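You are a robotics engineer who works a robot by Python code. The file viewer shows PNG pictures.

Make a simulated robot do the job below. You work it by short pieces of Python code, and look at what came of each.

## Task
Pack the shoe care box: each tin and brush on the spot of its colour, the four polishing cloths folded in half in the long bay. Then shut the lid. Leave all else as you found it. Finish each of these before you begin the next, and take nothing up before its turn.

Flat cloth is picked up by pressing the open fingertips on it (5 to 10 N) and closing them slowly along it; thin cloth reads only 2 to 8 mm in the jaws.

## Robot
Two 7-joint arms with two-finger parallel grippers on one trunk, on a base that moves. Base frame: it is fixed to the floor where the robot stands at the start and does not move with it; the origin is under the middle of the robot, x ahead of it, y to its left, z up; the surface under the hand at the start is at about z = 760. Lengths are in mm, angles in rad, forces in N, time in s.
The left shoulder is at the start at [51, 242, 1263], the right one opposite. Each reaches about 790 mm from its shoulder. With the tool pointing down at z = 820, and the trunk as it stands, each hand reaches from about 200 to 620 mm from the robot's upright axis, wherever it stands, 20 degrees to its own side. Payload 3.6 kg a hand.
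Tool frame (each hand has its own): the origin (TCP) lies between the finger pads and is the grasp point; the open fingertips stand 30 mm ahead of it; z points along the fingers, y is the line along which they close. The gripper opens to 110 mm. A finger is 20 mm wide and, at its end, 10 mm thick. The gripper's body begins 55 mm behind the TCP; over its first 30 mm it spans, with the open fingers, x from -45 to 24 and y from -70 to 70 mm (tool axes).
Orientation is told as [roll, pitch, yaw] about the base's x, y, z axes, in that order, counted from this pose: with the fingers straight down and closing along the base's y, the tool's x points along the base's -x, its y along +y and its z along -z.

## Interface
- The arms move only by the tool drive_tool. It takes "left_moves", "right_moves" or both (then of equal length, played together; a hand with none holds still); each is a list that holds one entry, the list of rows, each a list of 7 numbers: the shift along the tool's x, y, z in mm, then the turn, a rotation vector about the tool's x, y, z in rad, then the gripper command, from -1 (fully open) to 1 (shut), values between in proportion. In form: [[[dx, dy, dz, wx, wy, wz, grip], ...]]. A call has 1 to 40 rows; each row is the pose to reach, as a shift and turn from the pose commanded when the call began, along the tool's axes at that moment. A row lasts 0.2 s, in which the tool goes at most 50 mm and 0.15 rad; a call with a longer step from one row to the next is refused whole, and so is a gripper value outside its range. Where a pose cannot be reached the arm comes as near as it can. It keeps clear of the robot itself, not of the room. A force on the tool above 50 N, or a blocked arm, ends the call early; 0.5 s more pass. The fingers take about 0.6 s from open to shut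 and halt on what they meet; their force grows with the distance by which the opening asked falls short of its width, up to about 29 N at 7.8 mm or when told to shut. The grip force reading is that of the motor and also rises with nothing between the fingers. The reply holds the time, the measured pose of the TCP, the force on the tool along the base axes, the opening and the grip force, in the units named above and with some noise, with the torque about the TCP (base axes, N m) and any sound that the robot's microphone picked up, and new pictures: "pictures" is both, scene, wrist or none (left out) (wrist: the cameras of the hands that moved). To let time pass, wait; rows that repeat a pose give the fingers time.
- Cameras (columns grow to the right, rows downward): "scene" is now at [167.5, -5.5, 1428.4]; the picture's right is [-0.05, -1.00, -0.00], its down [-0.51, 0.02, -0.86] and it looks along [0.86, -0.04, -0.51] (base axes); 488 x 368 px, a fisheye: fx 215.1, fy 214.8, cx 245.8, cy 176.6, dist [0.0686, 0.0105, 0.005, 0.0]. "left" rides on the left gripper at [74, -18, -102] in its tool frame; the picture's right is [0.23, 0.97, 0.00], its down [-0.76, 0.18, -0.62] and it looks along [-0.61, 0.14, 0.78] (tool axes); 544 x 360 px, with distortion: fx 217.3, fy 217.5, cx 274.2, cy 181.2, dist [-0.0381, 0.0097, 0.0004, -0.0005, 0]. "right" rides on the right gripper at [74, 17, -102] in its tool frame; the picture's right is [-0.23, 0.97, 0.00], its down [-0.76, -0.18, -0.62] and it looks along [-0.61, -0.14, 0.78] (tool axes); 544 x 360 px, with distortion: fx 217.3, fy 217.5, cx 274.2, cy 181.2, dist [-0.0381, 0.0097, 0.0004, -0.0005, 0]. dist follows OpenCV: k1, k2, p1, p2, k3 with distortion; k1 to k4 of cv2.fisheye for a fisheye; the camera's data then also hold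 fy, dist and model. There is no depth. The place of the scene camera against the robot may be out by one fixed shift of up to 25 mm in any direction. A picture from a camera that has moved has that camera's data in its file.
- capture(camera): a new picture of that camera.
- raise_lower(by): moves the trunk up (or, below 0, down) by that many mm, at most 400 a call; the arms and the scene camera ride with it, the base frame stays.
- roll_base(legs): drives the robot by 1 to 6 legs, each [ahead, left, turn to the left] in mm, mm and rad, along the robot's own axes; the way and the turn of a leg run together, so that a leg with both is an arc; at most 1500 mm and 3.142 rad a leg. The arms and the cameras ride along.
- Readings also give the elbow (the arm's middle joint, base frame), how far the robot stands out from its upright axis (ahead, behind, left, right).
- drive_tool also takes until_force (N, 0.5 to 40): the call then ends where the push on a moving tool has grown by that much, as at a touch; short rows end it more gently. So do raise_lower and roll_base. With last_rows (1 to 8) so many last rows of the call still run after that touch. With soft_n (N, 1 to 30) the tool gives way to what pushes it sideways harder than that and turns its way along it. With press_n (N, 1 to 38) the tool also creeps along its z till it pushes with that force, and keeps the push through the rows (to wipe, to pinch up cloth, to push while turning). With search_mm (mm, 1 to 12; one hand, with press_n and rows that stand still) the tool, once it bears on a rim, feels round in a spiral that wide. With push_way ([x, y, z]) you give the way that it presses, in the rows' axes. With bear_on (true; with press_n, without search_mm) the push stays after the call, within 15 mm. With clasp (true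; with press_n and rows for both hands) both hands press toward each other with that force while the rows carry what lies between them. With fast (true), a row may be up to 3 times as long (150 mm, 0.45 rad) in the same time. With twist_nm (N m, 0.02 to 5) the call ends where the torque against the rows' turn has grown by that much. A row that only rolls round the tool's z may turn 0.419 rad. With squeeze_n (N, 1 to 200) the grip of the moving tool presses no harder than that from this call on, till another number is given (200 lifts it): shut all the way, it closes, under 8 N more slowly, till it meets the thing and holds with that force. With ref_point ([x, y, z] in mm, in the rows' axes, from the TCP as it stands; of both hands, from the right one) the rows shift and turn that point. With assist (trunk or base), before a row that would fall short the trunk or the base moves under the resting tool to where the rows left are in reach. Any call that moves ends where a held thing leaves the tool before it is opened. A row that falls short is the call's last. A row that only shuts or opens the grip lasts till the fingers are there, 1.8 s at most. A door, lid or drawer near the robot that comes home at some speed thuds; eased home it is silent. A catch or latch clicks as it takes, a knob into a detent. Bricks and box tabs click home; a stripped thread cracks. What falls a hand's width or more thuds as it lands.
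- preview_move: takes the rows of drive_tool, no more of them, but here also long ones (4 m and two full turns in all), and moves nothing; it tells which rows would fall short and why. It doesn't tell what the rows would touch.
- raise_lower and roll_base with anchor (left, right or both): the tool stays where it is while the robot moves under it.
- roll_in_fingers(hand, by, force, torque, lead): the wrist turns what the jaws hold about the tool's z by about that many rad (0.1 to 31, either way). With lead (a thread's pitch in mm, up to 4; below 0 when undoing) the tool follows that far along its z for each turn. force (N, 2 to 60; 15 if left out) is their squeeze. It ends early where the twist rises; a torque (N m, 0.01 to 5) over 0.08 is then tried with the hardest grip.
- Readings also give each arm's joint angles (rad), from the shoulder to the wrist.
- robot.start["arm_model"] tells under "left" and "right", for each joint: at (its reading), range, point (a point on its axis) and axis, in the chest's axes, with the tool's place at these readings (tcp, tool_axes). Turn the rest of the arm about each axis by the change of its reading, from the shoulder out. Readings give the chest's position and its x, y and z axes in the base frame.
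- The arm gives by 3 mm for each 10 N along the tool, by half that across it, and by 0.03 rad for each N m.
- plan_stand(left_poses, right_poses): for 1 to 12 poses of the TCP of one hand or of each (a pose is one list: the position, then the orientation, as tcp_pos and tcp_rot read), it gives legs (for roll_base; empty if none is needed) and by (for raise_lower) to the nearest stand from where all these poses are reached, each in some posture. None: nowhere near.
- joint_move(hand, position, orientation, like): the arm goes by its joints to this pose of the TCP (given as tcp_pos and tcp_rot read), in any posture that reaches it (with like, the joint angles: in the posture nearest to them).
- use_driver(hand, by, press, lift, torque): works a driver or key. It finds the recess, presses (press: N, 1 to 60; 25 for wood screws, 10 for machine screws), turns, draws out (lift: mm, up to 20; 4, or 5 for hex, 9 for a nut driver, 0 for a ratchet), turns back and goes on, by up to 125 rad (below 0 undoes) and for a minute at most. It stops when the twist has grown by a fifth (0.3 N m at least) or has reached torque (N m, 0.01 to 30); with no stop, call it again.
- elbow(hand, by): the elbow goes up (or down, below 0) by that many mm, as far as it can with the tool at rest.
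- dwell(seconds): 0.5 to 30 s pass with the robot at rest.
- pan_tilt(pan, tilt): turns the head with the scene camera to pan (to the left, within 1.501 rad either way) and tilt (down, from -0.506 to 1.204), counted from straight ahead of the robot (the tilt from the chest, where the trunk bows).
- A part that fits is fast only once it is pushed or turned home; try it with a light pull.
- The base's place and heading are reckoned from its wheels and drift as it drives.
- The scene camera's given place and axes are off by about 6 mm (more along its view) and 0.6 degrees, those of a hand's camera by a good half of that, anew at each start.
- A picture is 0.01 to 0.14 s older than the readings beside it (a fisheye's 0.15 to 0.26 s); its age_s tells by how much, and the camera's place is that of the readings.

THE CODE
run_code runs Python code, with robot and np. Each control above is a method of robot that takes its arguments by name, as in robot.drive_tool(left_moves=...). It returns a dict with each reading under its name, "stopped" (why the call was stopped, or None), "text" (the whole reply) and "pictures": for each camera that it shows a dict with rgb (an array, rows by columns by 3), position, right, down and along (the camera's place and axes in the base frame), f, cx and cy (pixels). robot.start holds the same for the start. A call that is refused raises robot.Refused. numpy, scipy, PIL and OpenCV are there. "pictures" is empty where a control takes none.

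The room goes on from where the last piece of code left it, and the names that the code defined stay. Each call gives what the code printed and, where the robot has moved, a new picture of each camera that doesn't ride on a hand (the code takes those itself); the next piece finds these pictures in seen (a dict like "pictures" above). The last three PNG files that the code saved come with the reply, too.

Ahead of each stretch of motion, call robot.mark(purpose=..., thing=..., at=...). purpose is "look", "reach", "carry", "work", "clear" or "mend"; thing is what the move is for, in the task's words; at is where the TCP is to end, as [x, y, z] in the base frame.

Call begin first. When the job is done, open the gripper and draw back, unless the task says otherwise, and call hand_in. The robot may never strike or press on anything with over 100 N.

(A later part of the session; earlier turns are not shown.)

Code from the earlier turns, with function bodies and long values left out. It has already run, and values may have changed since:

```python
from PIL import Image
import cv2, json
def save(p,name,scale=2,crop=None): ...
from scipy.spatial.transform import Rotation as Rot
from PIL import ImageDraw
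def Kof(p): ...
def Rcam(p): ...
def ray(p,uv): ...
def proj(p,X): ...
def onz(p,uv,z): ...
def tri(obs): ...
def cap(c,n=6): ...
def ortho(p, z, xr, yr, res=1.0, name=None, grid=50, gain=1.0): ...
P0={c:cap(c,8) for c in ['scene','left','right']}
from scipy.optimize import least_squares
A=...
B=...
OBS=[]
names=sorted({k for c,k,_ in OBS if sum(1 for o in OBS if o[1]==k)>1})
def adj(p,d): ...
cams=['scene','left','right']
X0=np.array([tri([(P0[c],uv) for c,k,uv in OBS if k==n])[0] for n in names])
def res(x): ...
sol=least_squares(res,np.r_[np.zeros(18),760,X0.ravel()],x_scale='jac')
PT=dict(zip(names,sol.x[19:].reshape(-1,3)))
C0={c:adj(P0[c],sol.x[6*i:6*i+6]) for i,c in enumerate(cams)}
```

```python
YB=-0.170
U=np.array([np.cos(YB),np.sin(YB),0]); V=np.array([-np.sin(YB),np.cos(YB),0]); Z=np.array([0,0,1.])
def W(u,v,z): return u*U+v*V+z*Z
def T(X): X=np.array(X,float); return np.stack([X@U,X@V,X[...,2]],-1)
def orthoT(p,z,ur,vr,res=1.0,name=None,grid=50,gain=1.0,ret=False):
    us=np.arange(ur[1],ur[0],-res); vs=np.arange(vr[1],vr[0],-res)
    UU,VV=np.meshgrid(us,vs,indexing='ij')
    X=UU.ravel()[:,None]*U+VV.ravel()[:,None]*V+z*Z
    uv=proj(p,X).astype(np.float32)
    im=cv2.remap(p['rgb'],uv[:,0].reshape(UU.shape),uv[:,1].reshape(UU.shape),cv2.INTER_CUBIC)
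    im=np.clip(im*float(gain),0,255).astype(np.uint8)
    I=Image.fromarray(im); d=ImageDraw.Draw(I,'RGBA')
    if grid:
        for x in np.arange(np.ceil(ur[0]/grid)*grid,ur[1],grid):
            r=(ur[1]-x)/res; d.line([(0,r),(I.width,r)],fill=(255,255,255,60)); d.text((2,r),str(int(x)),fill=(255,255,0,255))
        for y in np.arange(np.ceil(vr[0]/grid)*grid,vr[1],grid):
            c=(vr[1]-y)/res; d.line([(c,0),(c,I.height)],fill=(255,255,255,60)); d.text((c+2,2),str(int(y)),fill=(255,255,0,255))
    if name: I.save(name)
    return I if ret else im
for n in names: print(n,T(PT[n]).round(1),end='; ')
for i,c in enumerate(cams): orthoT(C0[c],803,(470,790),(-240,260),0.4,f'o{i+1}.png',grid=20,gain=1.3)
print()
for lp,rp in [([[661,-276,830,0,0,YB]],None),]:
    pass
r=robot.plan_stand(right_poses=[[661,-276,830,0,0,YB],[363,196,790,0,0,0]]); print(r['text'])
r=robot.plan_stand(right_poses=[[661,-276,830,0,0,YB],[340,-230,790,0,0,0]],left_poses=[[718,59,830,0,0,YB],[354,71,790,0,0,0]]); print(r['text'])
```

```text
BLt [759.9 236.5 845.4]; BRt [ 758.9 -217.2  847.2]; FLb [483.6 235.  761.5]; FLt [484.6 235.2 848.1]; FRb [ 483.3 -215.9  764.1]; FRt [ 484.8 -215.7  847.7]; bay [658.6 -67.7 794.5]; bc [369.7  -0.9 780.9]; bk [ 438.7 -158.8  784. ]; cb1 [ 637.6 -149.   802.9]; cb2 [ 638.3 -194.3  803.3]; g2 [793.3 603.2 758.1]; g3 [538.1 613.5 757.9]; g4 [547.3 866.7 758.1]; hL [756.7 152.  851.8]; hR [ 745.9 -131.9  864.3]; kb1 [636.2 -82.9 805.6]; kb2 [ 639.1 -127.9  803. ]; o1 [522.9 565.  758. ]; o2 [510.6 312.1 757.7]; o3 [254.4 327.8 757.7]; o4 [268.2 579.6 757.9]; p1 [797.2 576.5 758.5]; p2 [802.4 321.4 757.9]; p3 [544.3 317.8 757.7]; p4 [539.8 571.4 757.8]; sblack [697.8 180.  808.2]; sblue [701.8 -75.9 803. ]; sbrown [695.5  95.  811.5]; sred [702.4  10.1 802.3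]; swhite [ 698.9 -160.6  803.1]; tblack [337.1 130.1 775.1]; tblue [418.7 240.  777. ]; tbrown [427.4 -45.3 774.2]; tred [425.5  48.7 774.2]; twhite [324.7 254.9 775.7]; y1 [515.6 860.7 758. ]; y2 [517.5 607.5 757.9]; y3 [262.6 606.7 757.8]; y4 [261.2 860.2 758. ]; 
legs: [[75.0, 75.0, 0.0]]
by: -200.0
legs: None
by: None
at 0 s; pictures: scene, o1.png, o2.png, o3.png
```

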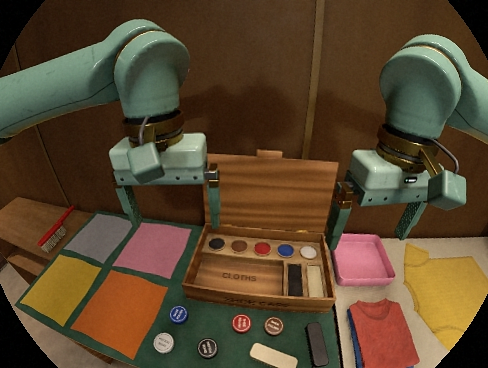

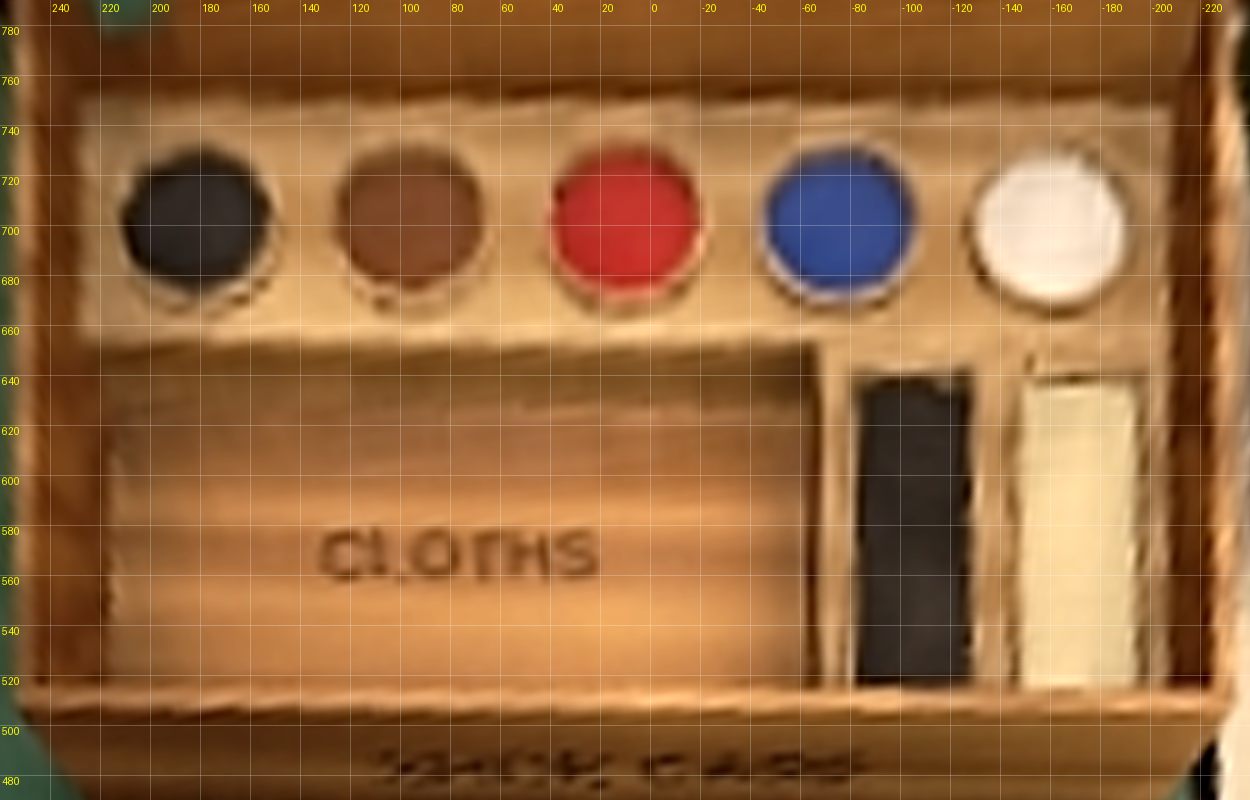

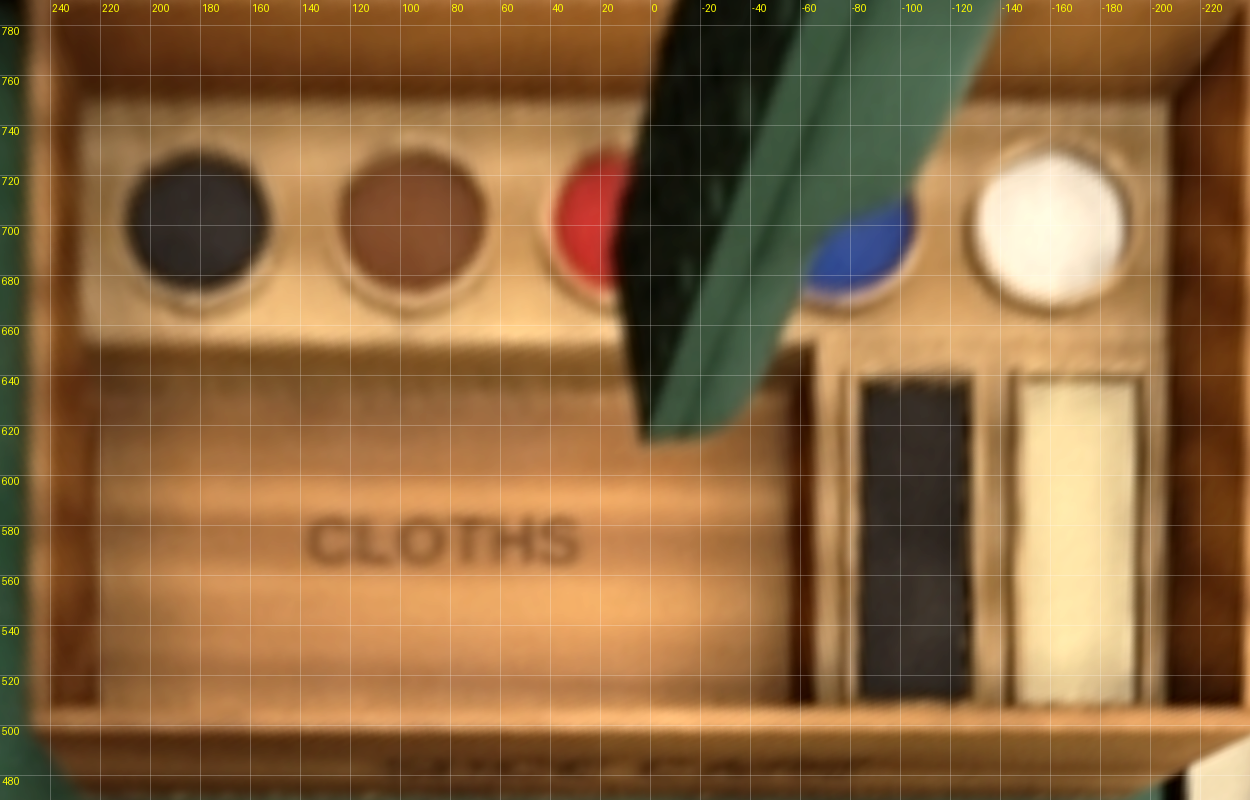

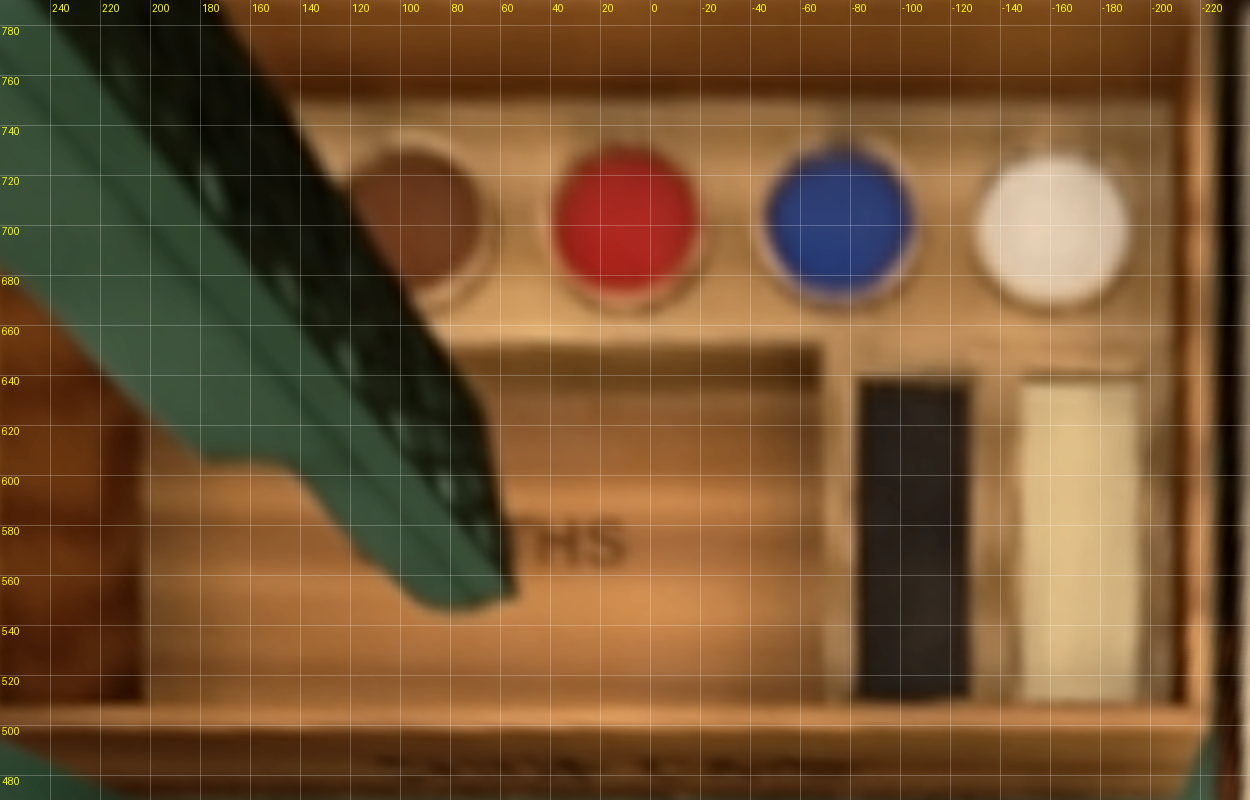

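```python
robot.mark(purpose='look',thing='table front edge and tins',at=[407.8,74.1,1229.3])
r=robot.pan_tilt(pan=-0.047,tilt=1.05); print(r['text'])
p=cap('scene'); save(p,'scene.png',3)
print({k:v for k,v in p.items() if k!='rgb'})
S1=p
```

```text
t: 1.3
left_tcp_pos: [407.8, 74.1, 1229.3]
left_tcp_rot: [-0.009, -0.004, 0.005]
left_wrist_force: [0.0, -0.1, 0.0]
left_wrist_torque: [0.01, 0.0, 0.0]
left_finger_gap: 110.0
left_grip_force: 0.1
left_joint angles: [2.073, 0.443, -1.571, 1.784, -1.847, 2.032, -2.456]
left_elbow: [319.9, 348.8, 1382.0]
right_tcp_pos: [357.0, -207.6, 1227.1]
right_tcp_rot: [0.003, -0.005, 0.002]
right_wrist_force: [0.2, 0.0, 0.0]
right_wrist_torque: [0.0, 0.02, 0.01]
right_finger_gap: 110.0
right_grip_force: 0.1
right_joint angles: [2.073, 0.904, -1.508, 2.129, -1.911, 2.183, -2.637]
right_elbow: [248.0, -469.1, 1352.1]
trunk travel left (down, up): [-378.0, 385.0]
robot x, y, heading: [1.2, -0.6, 0.0]
stands out: [460.0, 270.0, 400.0, 530.0]
chest position: [31.9, -0.1, 1264.4]
chest axes: [[0.9962, 0.0, -0.0871], [0.0, 1.0, 0.0001], [0.0871, -0.0001, 0.9962]]
head pan, tilt: [-0.047, 1.049]
{'position': array([ 132.7,   -3.9, 1376.1]), 'right': array([-0.046, -0.999, -0.   ]), 'down': array([-0.866,  0.04 , -0.498]), 'along': array([ 0.498, -0.023, -0.867]), 'f': 215.1, 'cx': 245.8, 'cy': 176.6, 'fy': 214.8, 'dist': array([0.069, 0.011, 0.005, 0.   ]), 'model': 'fisheye', 'age_s': 0.175}
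at 1 s; pictures: scene, scene.png
```

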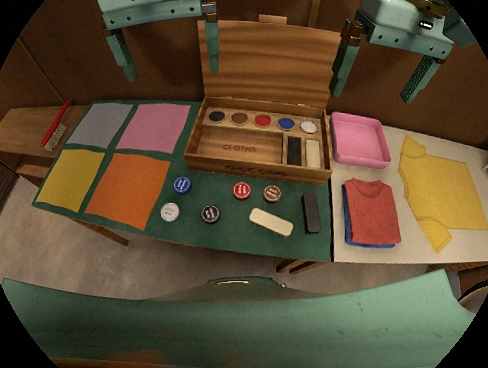

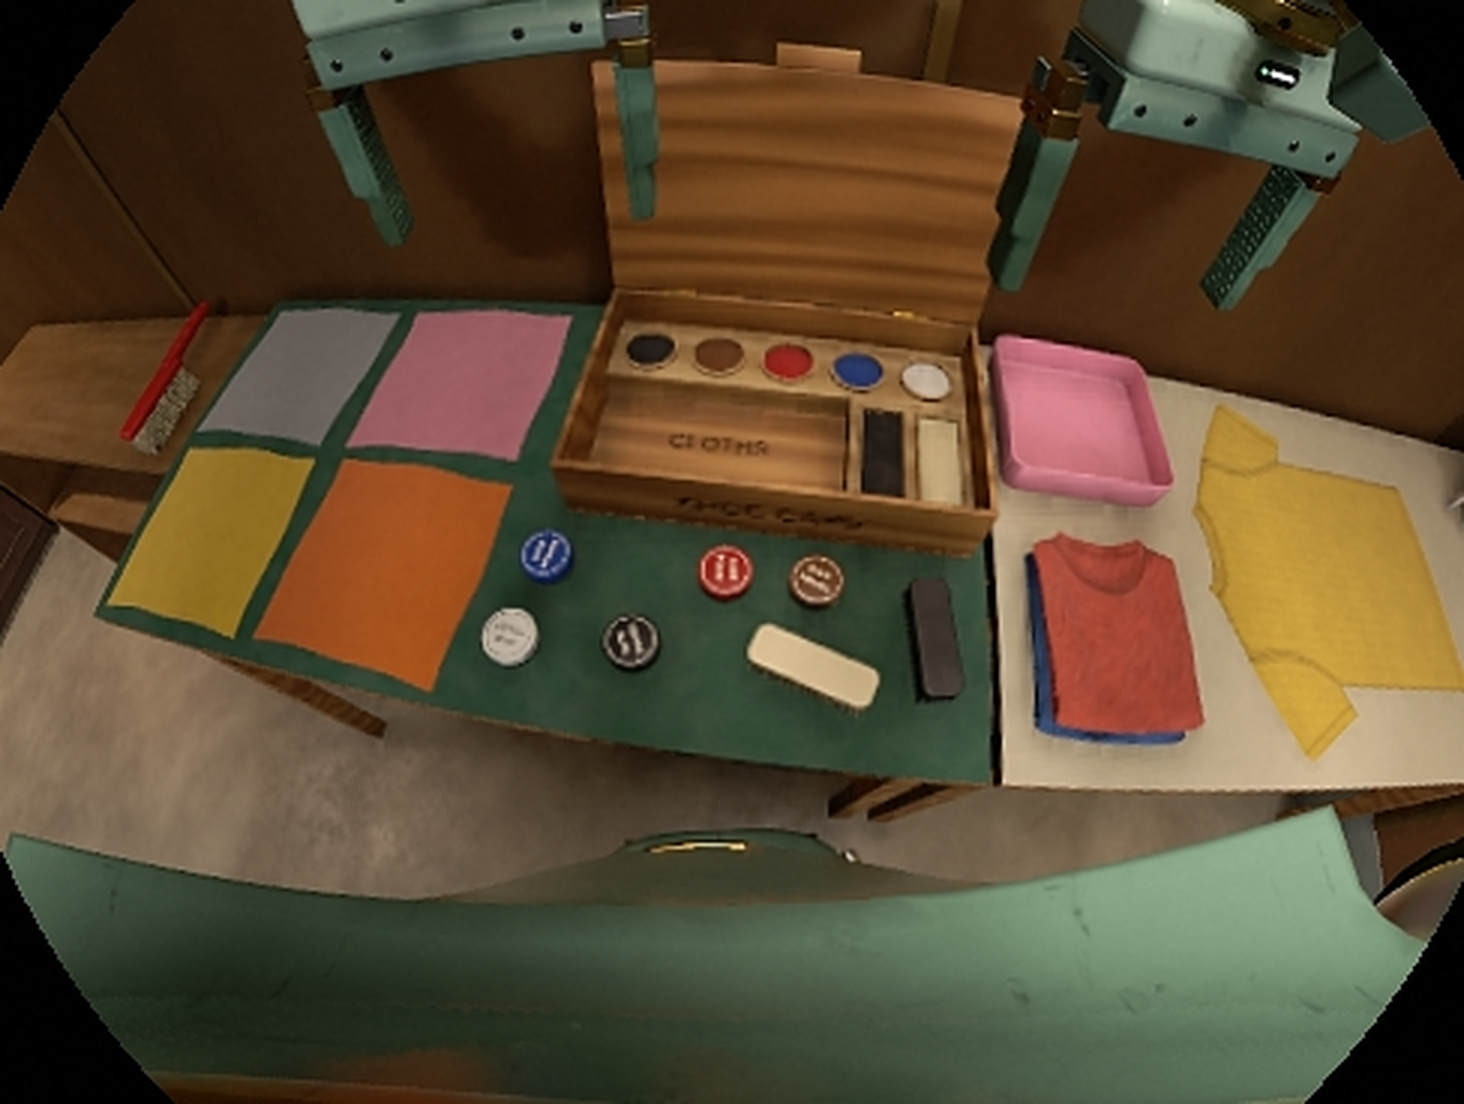

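```python
dS=sol.x[:6].copy()
S1a=adj(S1,dS)
for n,uv in dict(legR=(835,812),legR2=(876,820),legL=(380,737),legL2=(385,724)).items(): 
    X=onz(S1a,np.array(uv)/3,0); print(n,X.round(),T(X).round())
for z in (100,200,300,400,600):
    print(z,[onz(S1a,np.array(uv)/3,z).round() for uv in [(730,828),(620,850),(850,852),(730,848)]])
for uv in [(95,615),(430,705),(992,780)]:
    X=onz(S1a,np.array(uv)/3,758); print(X.round(),T(X).round())
for uv in [(0,490),(55,522),(0,645)]:
    X=onz(S1a,np.array(uv)/3,0); print('floor',X.round(),T(X).round())
orthoT(S1a,758,(150,900),(-350,950),1.0,'o1.png')
orthoT(S1a,0,(-400,1000),(-700,1800),2.0,'o2.png',grid=100)
save(S1,'scene.png',6,(150,240,350,320))
for P_ in ([W(701,181,838)],[W(701,95,838)],[W(701,10,838)]):
    print('L',robot.plan_stand(left_poses=[list(P_[0])+[0,0,YB]])['text'])
for P_ in ([W(701,10,838)],[W(701,-75,838)],[W(701,-161,838)]):
    print('R',robot.plan_stand(right_poses=[list(P_[0])+[0,0,YB]])['text'])
```

```text
legR [ 244. -234.    0.] [ 280. -190.    0.]
legR2 [ 220. -318.    0.] [ 270. -276.    0.]
legL [412. 766.   0.] [276. 825.   0.]
legL2 [442. 758.   0.] [308. 822.   0.]
100 [array([218., -19., 100.]), array([181., 189., 100.]), array([ 158., -240.,  100.]), array([180., -17., 100.])]
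200 [array([211., -19., 200.]), array([178., 172., 200.]), array([ 156., -223.,  200.]), array([177., -17., 200.])]
300 [array([205., -19., 300.]), array([174., 156., 300.]), array([ 155., -206.,  300.]), array([174., -17., 300.])]
400 [array([199., -19., 400.]), array([171., 139., 400.]), array([ 153., -188.,  400.]), array([170., -17., 400.])]
600 [array([187., -19., 600.]), array([164., 107., 600.]), array([ 150., -153.,  600.]), array([164., -18., 600.])]
[391. 815. 758.] [248. 870. 758.]
[296. 279. 758.] [244. 325. 758.]
[ 200. -270.  758.] [ 243. -233.  758.]
floor [1210. 2747.    0.] [ 727. 2912.    0.]
floor [1045. 2267.    0.] [ 646. 2412.    0.]
floor [ 593. 2296.    0.] [ 196. 2363.    0.]
L legs: [[75.0, 75.0, 0.0], [0.0, 0.0, -0.524]]
by: -200.0
L legs: [[75.0, 75.0, 0.0], [0.0, 0.0, -0.524]]
by: -200.0
L legs: [[0.0, 0.0, -1.047]]
by: -200.0
R legs: [[150.0, 75.0, 0.0]]
by: -100.0
R legs: [[150.0, 75.0, 0.0]]
by: -100.0
R legs: [[75.0, 75.0, 0.0]]
by: -200.0
at 1 s; pictures: scene, o1.png, o2.png, scene.png
```

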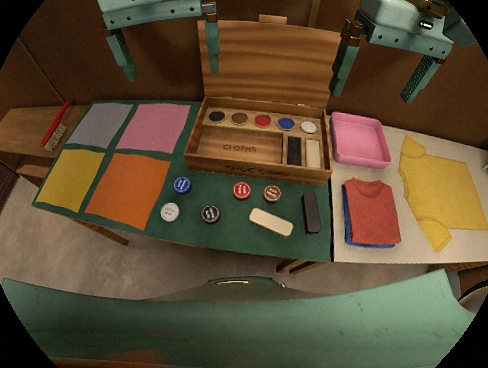

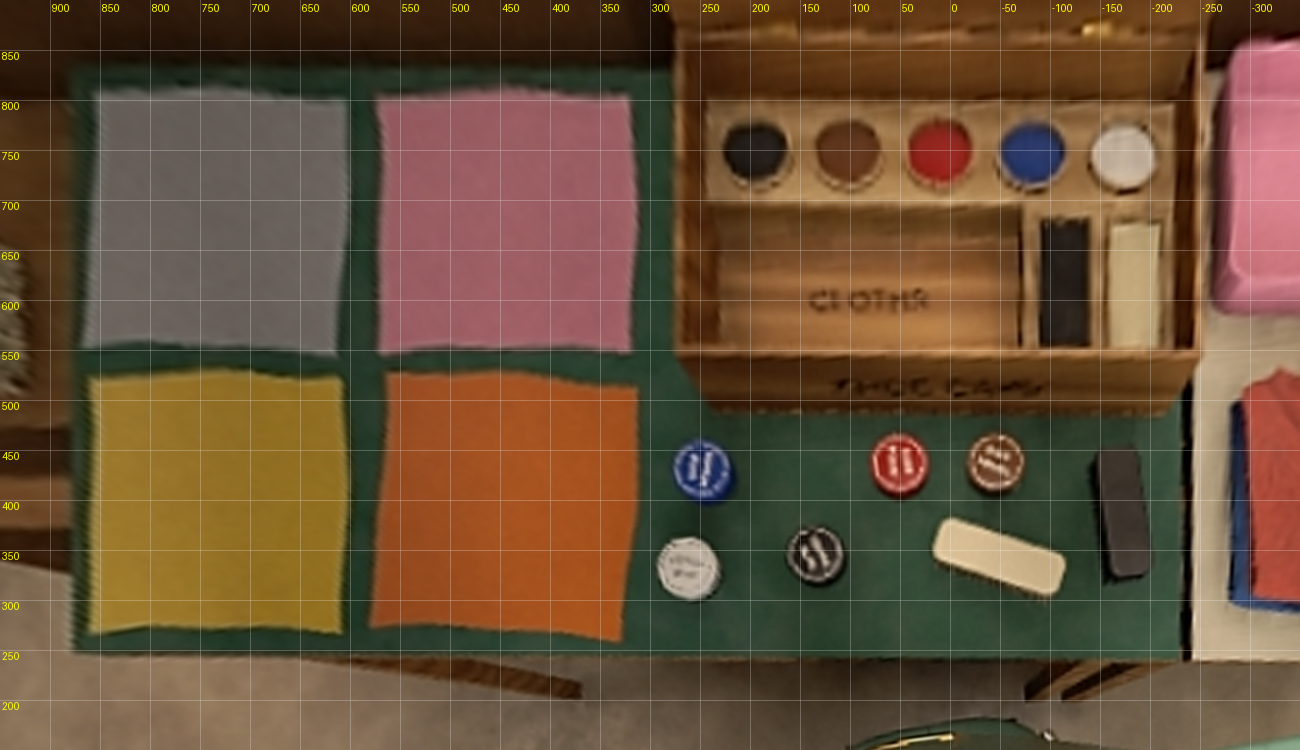

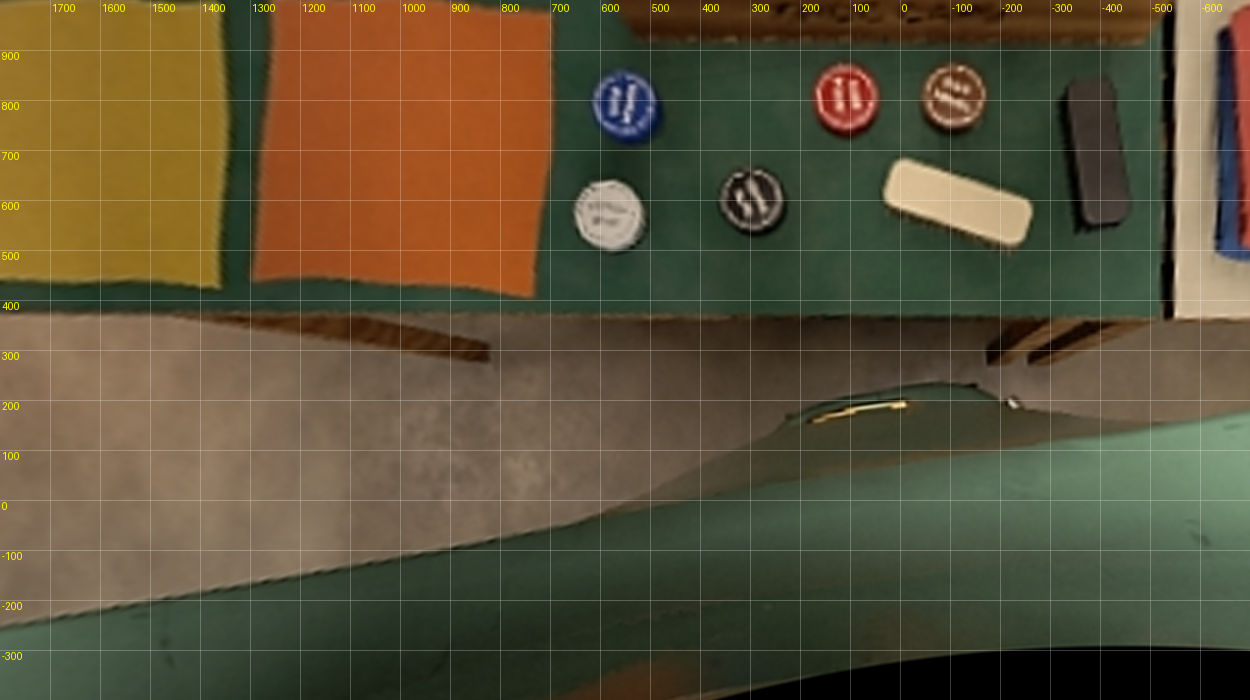

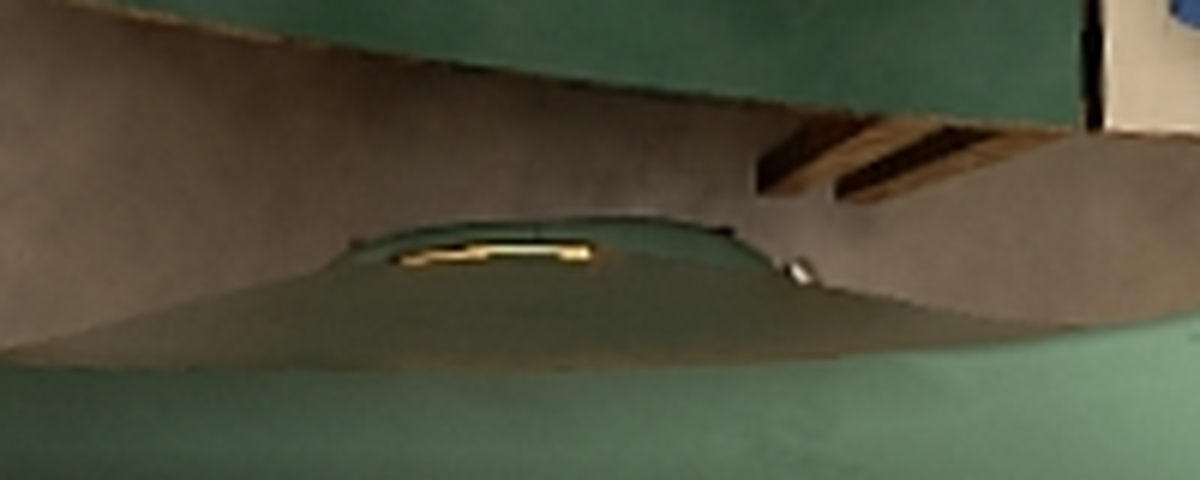

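```python
robot.mark(purpose='reach',thing='tins',at=[408,74,1030])
r=robot.raise_lower(by=-200); print(r['text'])
p=cap('scene'); save(p,'scene.png',3); S2=p
print({k:v for k,v in p.items() if k!='rgb'})
```

```text
t: 4.3
left_tcp_pos: [407.7, 73.9, 1030.8]
left_tcp_rot: [-0.009, -0.003, 0.007]
left_wrist_force: [-0.1, 0.1, 0.0]
left_wrist_torque: [0.01, -0.02, 0.0]
left_finger_gap: 110.0
left_grip_force: 0.0
left_joint angles: [2.33, 0.487, -1.536, 2.021, -1.723, 1.962, -2.225]
left_elbow: [374.9, 361.8, 1195.0]
right_tcp_pos: [357.0, -207.6, 1027.7]
right_tcp_rot: [0.004, -0.007, 0.002]
right_wrist_force: [0.4, -0.1, -0.2]
right_wrist_torque: [0.02, 0.06, 0.01]
right_finger_gap: 110.0
right_grip_force: 0.0
right_joint angles: [2.232, 0.967, -1.339, 2.349, -1.827, 2.234, -2.473]
right_elbow: [303.1, -482.0, 1141.2]
trunk travel left (down, up): [-178.0, 585.0]
robot x, y, heading: [1.2, -0.6, 0.0]
stands out: [470.0, 270.0, 420.0, 550.0]
chest position: [99.9, -0.2, 1065.7]
chest axes: [[0.9609, 0.0, -0.277], [0.0, 1.0, 0.0001], [0.277, -0.0001, 0.9609]]
head pan, tilt: [-0.047, 1.049]
{'position': array([ 220.6,   -3.9, 1171.4]), 'right': array([-0.046, -0.999, -0.   ]), 'down': array([-0.866,  0.04 , -0.498]), 'along': array([ 0.498, -0.023, -0.867]), 'f': 215.1, 'cx': 245.8, 'cy': 176.6, 'fy': 214.8, 'dist': array([0.069, 0.011, 0.005, 0.   ]), 'model': 'fisheye', 'age_s': 0.187}
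at 4 s; pictures: scene, scene.png
```

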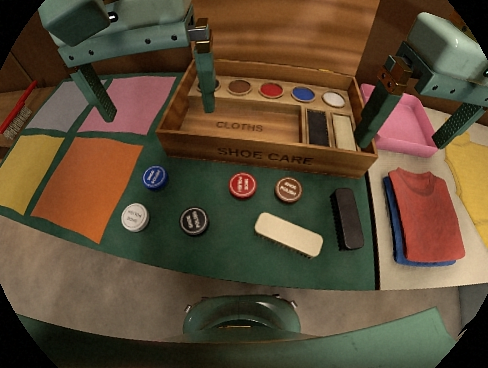

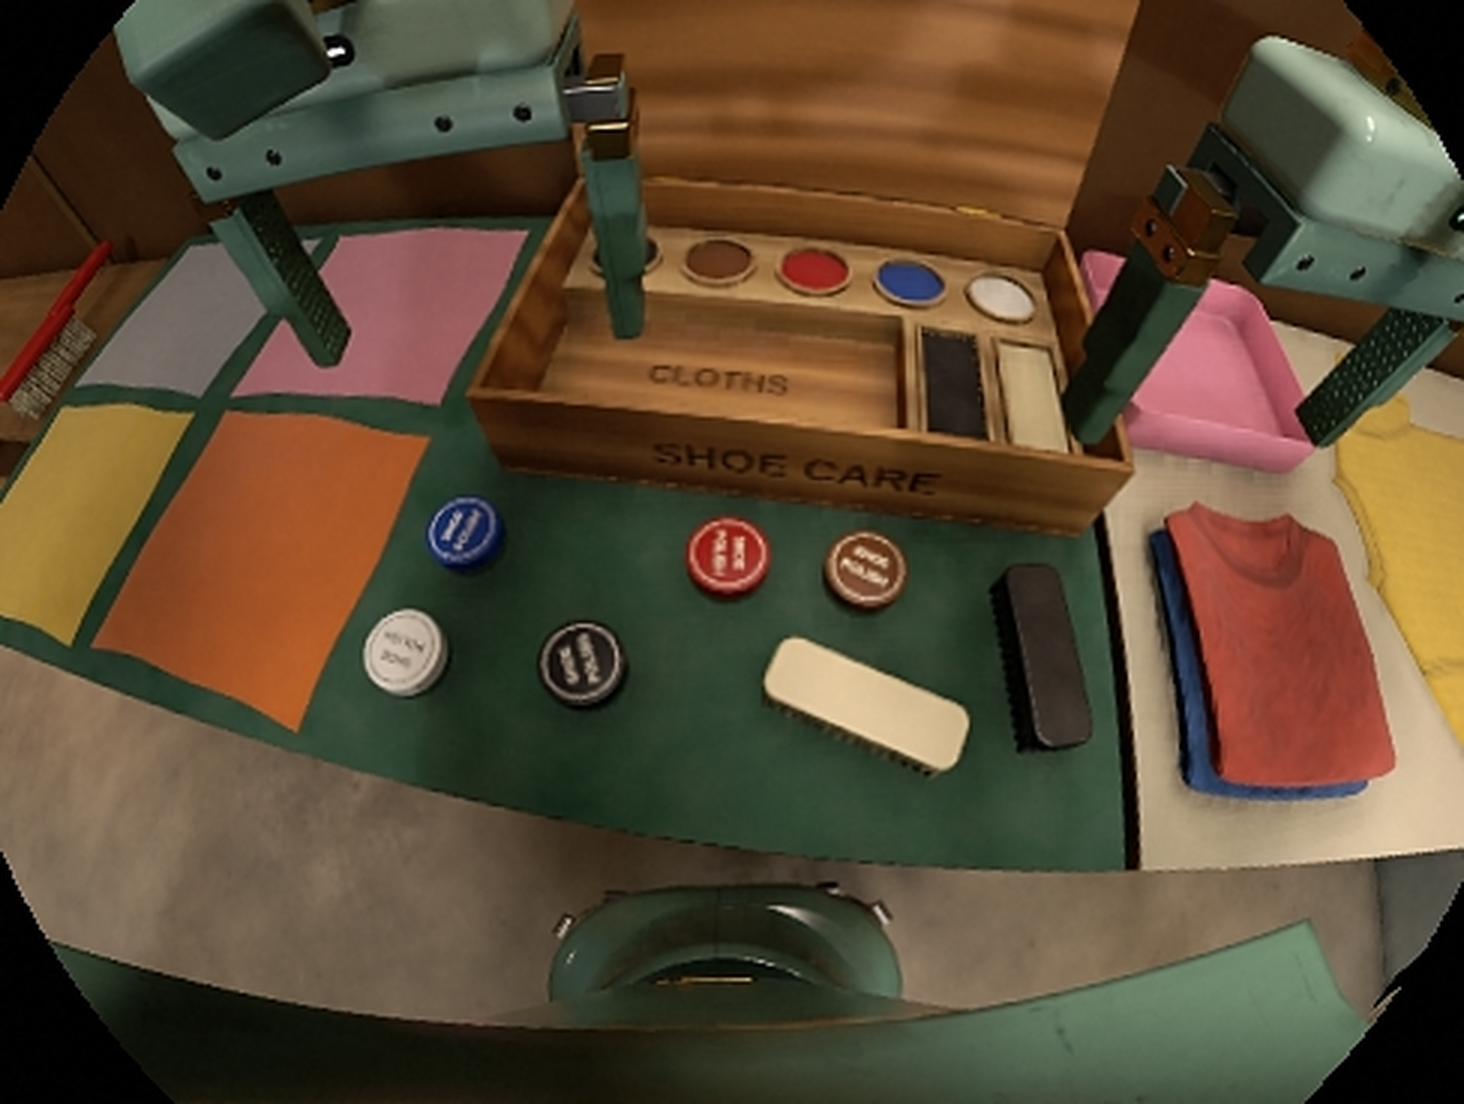

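```python
from scipy.spatial.transform import Slerp
from scipy.interpolate import PchipInterpolator, CubicSpline
R0=np.diag([-1.,1,-1])
def rpy2R(e): return Rot.from_euler('xyz',e).as_matrix()@R0
def R2rpy(R): return Rot.from_matrix(R@R0.T).as_euler('xyz')
def Ryaw(yaw,tilt=0.,side=0.):
    # yaw in the table frame; tilt>0: fingers lean away from the camera side; side: roll about the tool's x
    return Rot.from_euler('z',yaw+YB).as_matrix()@Rot.from_euler('y',-tilt).as_matrix()@Rot.from_euler('x',side).as_matrix()@R0
ST={}
def upd(r):
    for k,v in r.items():
        if k not in('pictures','text'): ST[k]=v
    return r
upd(r)
def meas(h): return np.array(ST[h+'_tcp_pos'],float),rpy2R(ST[h+'_tcp_rot'])
AM=robot.start['arm_model']
def fk(h,q,chest=None):
    m=AM[h]; R=np.eye(3); t=np.zeros(3); pts=[];axs=[]
    for i in range(7):
        a=np.array(m['axis'][i]);a=a/np.linalg.norm(a);p=np.array(m['point'][i])
        pts.append(R@p+t); axs.append(R@a)
        Ri=Rot.from_rotvec(a*(q[i]-m['at'][i])).as_matrix()
        t=t+R@(p-Ri@p); R=R@Ri
    cp,cR=chest if chest is not None else (np.array(ST['chest position']),np.array(ST['chest axes']).T)
    return cp+cR@(R@np.array(m['tcp'])+t), cR@R@np.array(m['tool_axes']).T, np.array(pts)@cR.T+cp, np.array(axs)@cR.T
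for h in('left','right'):
    a=fk(h,ST[h+'_joint angles']); print(a[0],R2rpy(a[1]),a[2][3],ST[h+'_tcp_pos'],ST[h+'_elbow'])
def ik(h,p,R,q0,chest=None,it=60):
    q=np.array(q0,float); lim=np.array(AM[h]['range'])
    for i in range(it):
        P_,R_,pts,ax=fk(h,q,chest)
        e=np.r_[(p-P_)/300,Rot.from_matrix(R@R_.T).as_rotvec()]
        if np.linalg.norm(e)<1e-4: break
        J=np.vstack([np.cross(ax,P_-pts).T/300,ax.T])
        dq=J.T@np.linalg.solve(J@J.T+1e-3*np.eye(6),e); s=np.abs(dq).max()
        if s>0.3: dq*=0.3/s
        q=np.clip(q+dq,lim[:,0],lim[:,1])
    return q,np.linalg.norm(e)
def rows_from(h,poses,grips,c=None):
    p0,Rc=c if c is not None else CMD[h]
    return [list(map(float,np.r_[Rc.T@(p-p0),Rot.from_matrix(Rc.T@R).as_rotvec(),g])) for (p,R),g in zip(poses,grips)]
CMD={h:meas(h) for h in('left','right')}
def hypo(p,R,base):
    # pose as it would be seen from the present stand if the base stood at (u,v,heading in table frame)
    b=W(base[0],base[1],0); Rb=Rot.from_euler('z',base[2]+YB).as_matrix()
    x,y,th=ST['robot x, y, heading']; Rn=Rot.from_euler('z',th).as_matrix()
    return np.array([x,y,0])+Rn@Rb.T@(p-b),Rn@Rb.T@R
def prev(h,poses,base=None):
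    if base is not None: poses=[hypo(p,R,base) for p,R in poses]
    r=robot.preview_move(**{h+'_moves':[rows_from(h,poses,[0]*len(poses))]}); return r['text']
base=(50,130,0)
for y in (0,-1.57,-2.4):
  print(y,prev('right',[(W(325,255,900),Ryaw(y)),(W(325,255,790),Ryaw(y)),(W(325,255,900),Ryaw(y)),(W(701,-161,900),Ryaw(y)),(W(701,-161,836),Ryaw(y))],base))
```

```text
[ 406.706   73.627 1031.502] [-0.009 -0.005  0.006] [ 374.938  361.847 1194.811] [407.7, 73.9, 1030.8] [374.9, 361.8, 1195.0]
[ 356.533 -207.849 1028.374] [ 0.004 -0.007  0.002] [ 302.222 -482.514 1141.311] [357.0, -207.6, 1027.7] [303.1, -482.0, 1141.2]
0 right hand would fall short: row 1, 2, 3, 4, 5 (row 1: the arm would meet the robot's body; short by 165.0 mm and 0.0 rad; another posture of the arm reaches the last pose; with assist the robot looks for a place from which the rows are in reach)
-1.57 right hand would fall short: row 1, 2, 3, 4 (row 1: the arm would meet the other arm; short by 144.0 mm and 0.628 rad; another posture of the arm reaches the last pose; with assist the robot looks for a place from which the rows are in reach)
-2.4 right hand would fall short: row 1, 2, 3, 4 (row 1: the arm would meet the robot's body; short by 153.0 mm and 1.012 rad; another posture of the arm reaches the last pose; with assist the robot looks for a place from which the rows are in reach)
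at 4 s; pictures: scene
```

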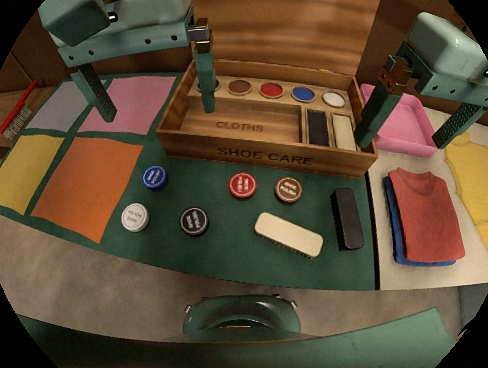

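```python
def nrm(a): a=np.array(a,float); return a/np.linalg.norm(a)
def rv(a,t): return cv2.Rodrigues(np.array(a,float)*t)[0]
def sub1(a,p,q):
    p=p-a*(a@p); q=q-a*(a@q); return np.arctan2(a@np.cross(p,q),p@q)
def solve_cs(a,x,y,c):
    # y . Rot(a,t) x = c
    k=(a@x)*(a@y); A_=y@x-k; B_=y@np.cross(a,x); C_=c-k; n=np.hypot(A_,B_)
    if abs(C_)>n: return []
    ph=np.arctan2(B_,A_); d=np.arccos(C_/n); return [ph+d,ph-d]
def dec3(a1,a2,a3,R):
    out=[]
    for t2 in solve_cs(a2,a3,a1,a1@R@a3):
        R2=rv(a2,t2); t1=sub1(a1,R2@a3,R@a3); M=R2.T@rv(a1,t1).T@R
        x=nrm(np.cross(a3,a2)); out.append((t1,t2,sub1(a3,x,M@x)))
    return out
def wrapto(q,lim):
    mid=lim.mean(1); return (q-mid+np.pi)%(2*np.pi)-np.pi+mid
def chest_at(base,cx=98.7,cz=1065.7,pitch=0.2807):
    Rb=Rot.from_euler('z',base[2]+YB).as_matrix()
    return W(base[0],base[1],0)+Rb@np.array([cx,0,cz]),Rb@Rot.from_euler('y',pitch).as_matrix()
def allik(h,p,R,chest,sw=np.radians(np.arange(0,181,10)),check=True):
    # swivel 0: elbow up, 90: outward, 180: down
    m=AM[h]; ax=[nrm(a) for a in m['axis']]; pt=np.array(m['point']); lim=np.array(m['range']); at=np.array(m['at'])
    cp,cR=chest; pc=cR.T@(p-cp); Rc=cR.T@R; Rt=np.array(m['tool_axes']).T; u_,s_,vt=np.linalg.svd(Rt); Rt=u_@vt
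    Rtot=Rc@Rt.T; S=pt[1];E=pt[3];Wr=pt[5]; w=pc+Rtot@(Wr-np.array(m['tcp'])); d=np.linalg.norm(w-S)
    out=[]
    for t4 in solve_cs(ax[3],Wr-E,S-E,(np.sum((Wr-E)**2)+np.sum((S-E)**2)-d*d)/2):
        q4=(at[3]+t4+np.pi)%(2*np.pi)-np.pi
        if not lim[3,0]<=q4<=lim[3,1]: continue
        R4=rv(ax[3],t4); n0=nrm(E+R4@(Wr-E)-S); e0=nrm((E-S)-n0*(n0@(E-S)))
        n1=nrm(w-S); up=cR.T@Z; up=nrm(up-n1*(n1@up)); o=np.cross(up,n1)*(1 if h=='left' else -1)
        for s in sw:
            e1=up*np.cos(s)+o*np.sin(s)
            Rs=np.c_[n1,e1,np.cross(n1,e1)]@np.c_[n0,e0,np.cross(n0,e0)].T
            for a in dec3(ax[0],ax[1],ax[2],Rs):
                for b in dec3(ax[4],ax[5],ax[6],(Rs@R4).T@Rtot):
                    q=wrapto(at+np.r_[a,t4,b],lim)
                    ok=np.all(q>=lim[:,0]) and np.all(q<=lim[:,1])
                    if ok or (not check and lim[1,0]<=q[1]<=lim[1,1]): out.append((np.degrees(s),q,cp+cR@(S+Rs@(E-S))))
    return out,d
def show(h,p,R,base,label=''):
    o,d=allik(h,p,R,chest_at(base),np.radians([30,60,90,120]),check=False)
    print(label,h,T(p).round(),'d',round(d))
    for s,q,e in o:
        if q[5]>0 and abs(q[2])<2.6 and q[2]<0.3: print('    sw',round(s),q.round(2),T(e).round())
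base=(50,130,0)
show('right',W(325,255,790),Ryaw(0),base)
show('right',W(701,-161,836),Ryaw(0),base)
show('right',W(701,-161,836),Ryaw(0,.35),base)
show('right',W(701,95,836),Ryaw(0,.35),base)
show('left',W(701,181,836),Ryaw(0,.35),base)
show('left',W(672,230,790),Ryaw(1.571),base)
show('right',W(672,30,790),Ryaw(-1.571),base)
show('left',W(392,230,790),Ryaw(1.571),base)
show('right',W(392,30,790),Ryaw(-1.571),base)
```

```text
right [325. 255. 790.] d 407
    sw 60 [ 2.13 -0.39 -1.96  1.85 -1.77  1.21 -1.32] [ 438.   32. 1125.]
    sw 90 [ 1.72 -0.27 -1.76  1.85 -2.28  1.76 -1.54] [ 457.    0. 1017.]
    sw 120 [ 1.31 -0.24 -1.53  1.85 -2.95  2.38 -2.03] [421.  -8. 908.]
 right [ 701. -161.  836.] d 537
    sw 60 [ 2.09  0.56 -2.19  1.14 -1.58  1.46 -3.12] [ 441. -256. 1111.]
    sw 90 [ 1.78  0.64 -1.56  1.14 -2.19  1.84  3.06] [ 435. -274. 1042.]
    sw 120 [ 1.47  0.55 -0.94  1.14 -2.86  2.26  2.76] [ 432. -255.  974.]
 right [ 701. -161.  836.] d 473
    sw 60 [ 2.2   0.72 -2.27  1.53 -1.81  1.01 -2.61] [ 409. -299. 1129.]
    sw 90 [ 1.74  0.83 -1.56  1.53 -2.3   1.47 -2.82] [ 397. -323. 1036.]
    sw 120 [ 1.29  0.71 -0.84  1.53 -2.83  1.91  3.1 ] [ 391. -297.  943.]
 right [701.  95. 836.] d 514
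    sw 30 [ 2.29 -0.08 -2.52  1.29 -1.29  0.83 -2.26] [ 457.  -70. 1172.]
    sw 60 [ 2.07  0.12 -2.09  1.29 -1.89  1.21 -2.27] [ 476. -124. 1115.]
    sw 90 [ 1.78  0.2  -1.61  1.29 -2.42  1.61 -2.48] [ 478. -147. 1036.]
    sw 120 [ 1.48  0.14 -1.13  1.29 -2.99  1.98 -2.83] [ 463. -130.  958.]
 left [701. 181. 836.] d 508
    sw 30 [ 2.31 -0.04 -2.53  1.33 -1.3   0.8  -2.26] [ 457.  341. 1176.]
    sw 60 [ 2.08  0.17 -2.09  1.33 -1.89  1.19 -2.27] [ 474.  398. 1117.]
    sw 90 [ 1.78  0.25 -1.61  1.33 -2.42  1.6  -2.49] [ 476.  421. 1036.]
    sw 120 [ 1.47  0.19 -1.11  1.33 -2.99  1.99 -2.85] [461. 404. 955.]
 left [672. 230. 790.] d 530
    sw 30 [ 2.19  0.01 -2.6   1.19 -0.96  1.06 -1.2 ] [ 470.  361. 1141.]
    sw 60 [ 1.99  0.21 -2.13  1.19 -1.6   1.36 -1.1 ] [ 477.  414. 1089.]
    sw 90 [ 1.72  0.3  -1.61  1.19 -2.19  1.74 -1.21] [ 471.  435. 1018.]
    sw 120 [ 1.43  0.24 -1.09  1.19 -2.84  2.15 -1.51] [456. 420. 947.]
 right [672.  30. 790.] d 530
    sw 30 [ 2.19  0.01 -2.59  1.19 -0.97  1.06 -1.2 ] [ 470. -101. 1141.]
    sw 60 [ 1.99  0.21 -2.13  1.19 -1.6   1.36 -1.1 ] [ 477. -154. 1089.]
    sw 90 [ 1.72  0.3  -1.61  1.19 -2.2   1.74 -1.21] [ 471. -175. 1018.]
    sw 120 [ 1.43  0.24 -1.09  1.19 -2.84  2.15 -1.51] [ 456. -159.  947.]
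 left [392. 230. 790.] d 278
    sw 30 [ 2.51  0.03 -2.52  2.38 -1.79  0.58  0.33] [ 428.  365. 1234.]
    sw 60 [ 2.18  0.37 -2.21  2.38 -2.05  1.17  0.07] [ 457.  462. 1140.]
    sw 90 [ 1.7   0.56 -1.75  2.38 -2.41  1.79 -0.28] [ 443.  513. 1013.]
    sw 120 [ 1.15  0.52 -1.23  2.38 -3.06  2.55 -0.93] [391. 503. 885.]
 right [392.  30. 790.] d 278
    sw 30 [ 2.51  0.03 -2.52  2.38 -1.79  0.58  0.33] [ 428. -105. 1234.]
    sw 60 [ 2.18  0.37 -2.21  2.38 -2.05  1.17  0.07] [ 457. -202. 1140.]
    sw 90 [ 1.7   0.56 -1.75  2.38 -2.41  1.79 -0.28] [ 443. -253. 1013.]
    sw 120 [ 1.15  0.52 -1.23  2.38 -3.06  2.55 -0.93] [ 391. -244.  885.]
at 4 s; pictures: none, as the robot has not moved
```

```python
P1={c:cap(c,8) for c in cams}
# corrections kept in camera axes
CORR={}
for i,c in enumerate(cams):
    d=sol.x[6*i:6*i+6]; Rc=Rcam(P0[c]); CORR[c]=(d[:3].copy(),Rc.T@d[3:])
def fix(p,c):
    t,w=CORR[c]; th=ST['robot x, y, heading'][2]
    return adj(p,np.r_[rv(Z,th)@t if c=='scene' else t*0,Rcam(p)@w])
C1={c:fix(P1[c],c) for c in cams}
orthoT(C1['scene'],777,(270,500),(-230,310),0.4,'o1.png',grid=20,gain=1.3)
save(P1['left'],'left.png',2.5); save(P1['right'],'right.png',2.5)
```

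```text
at 4 s; pictures: o1.png, left.png, right.png
```

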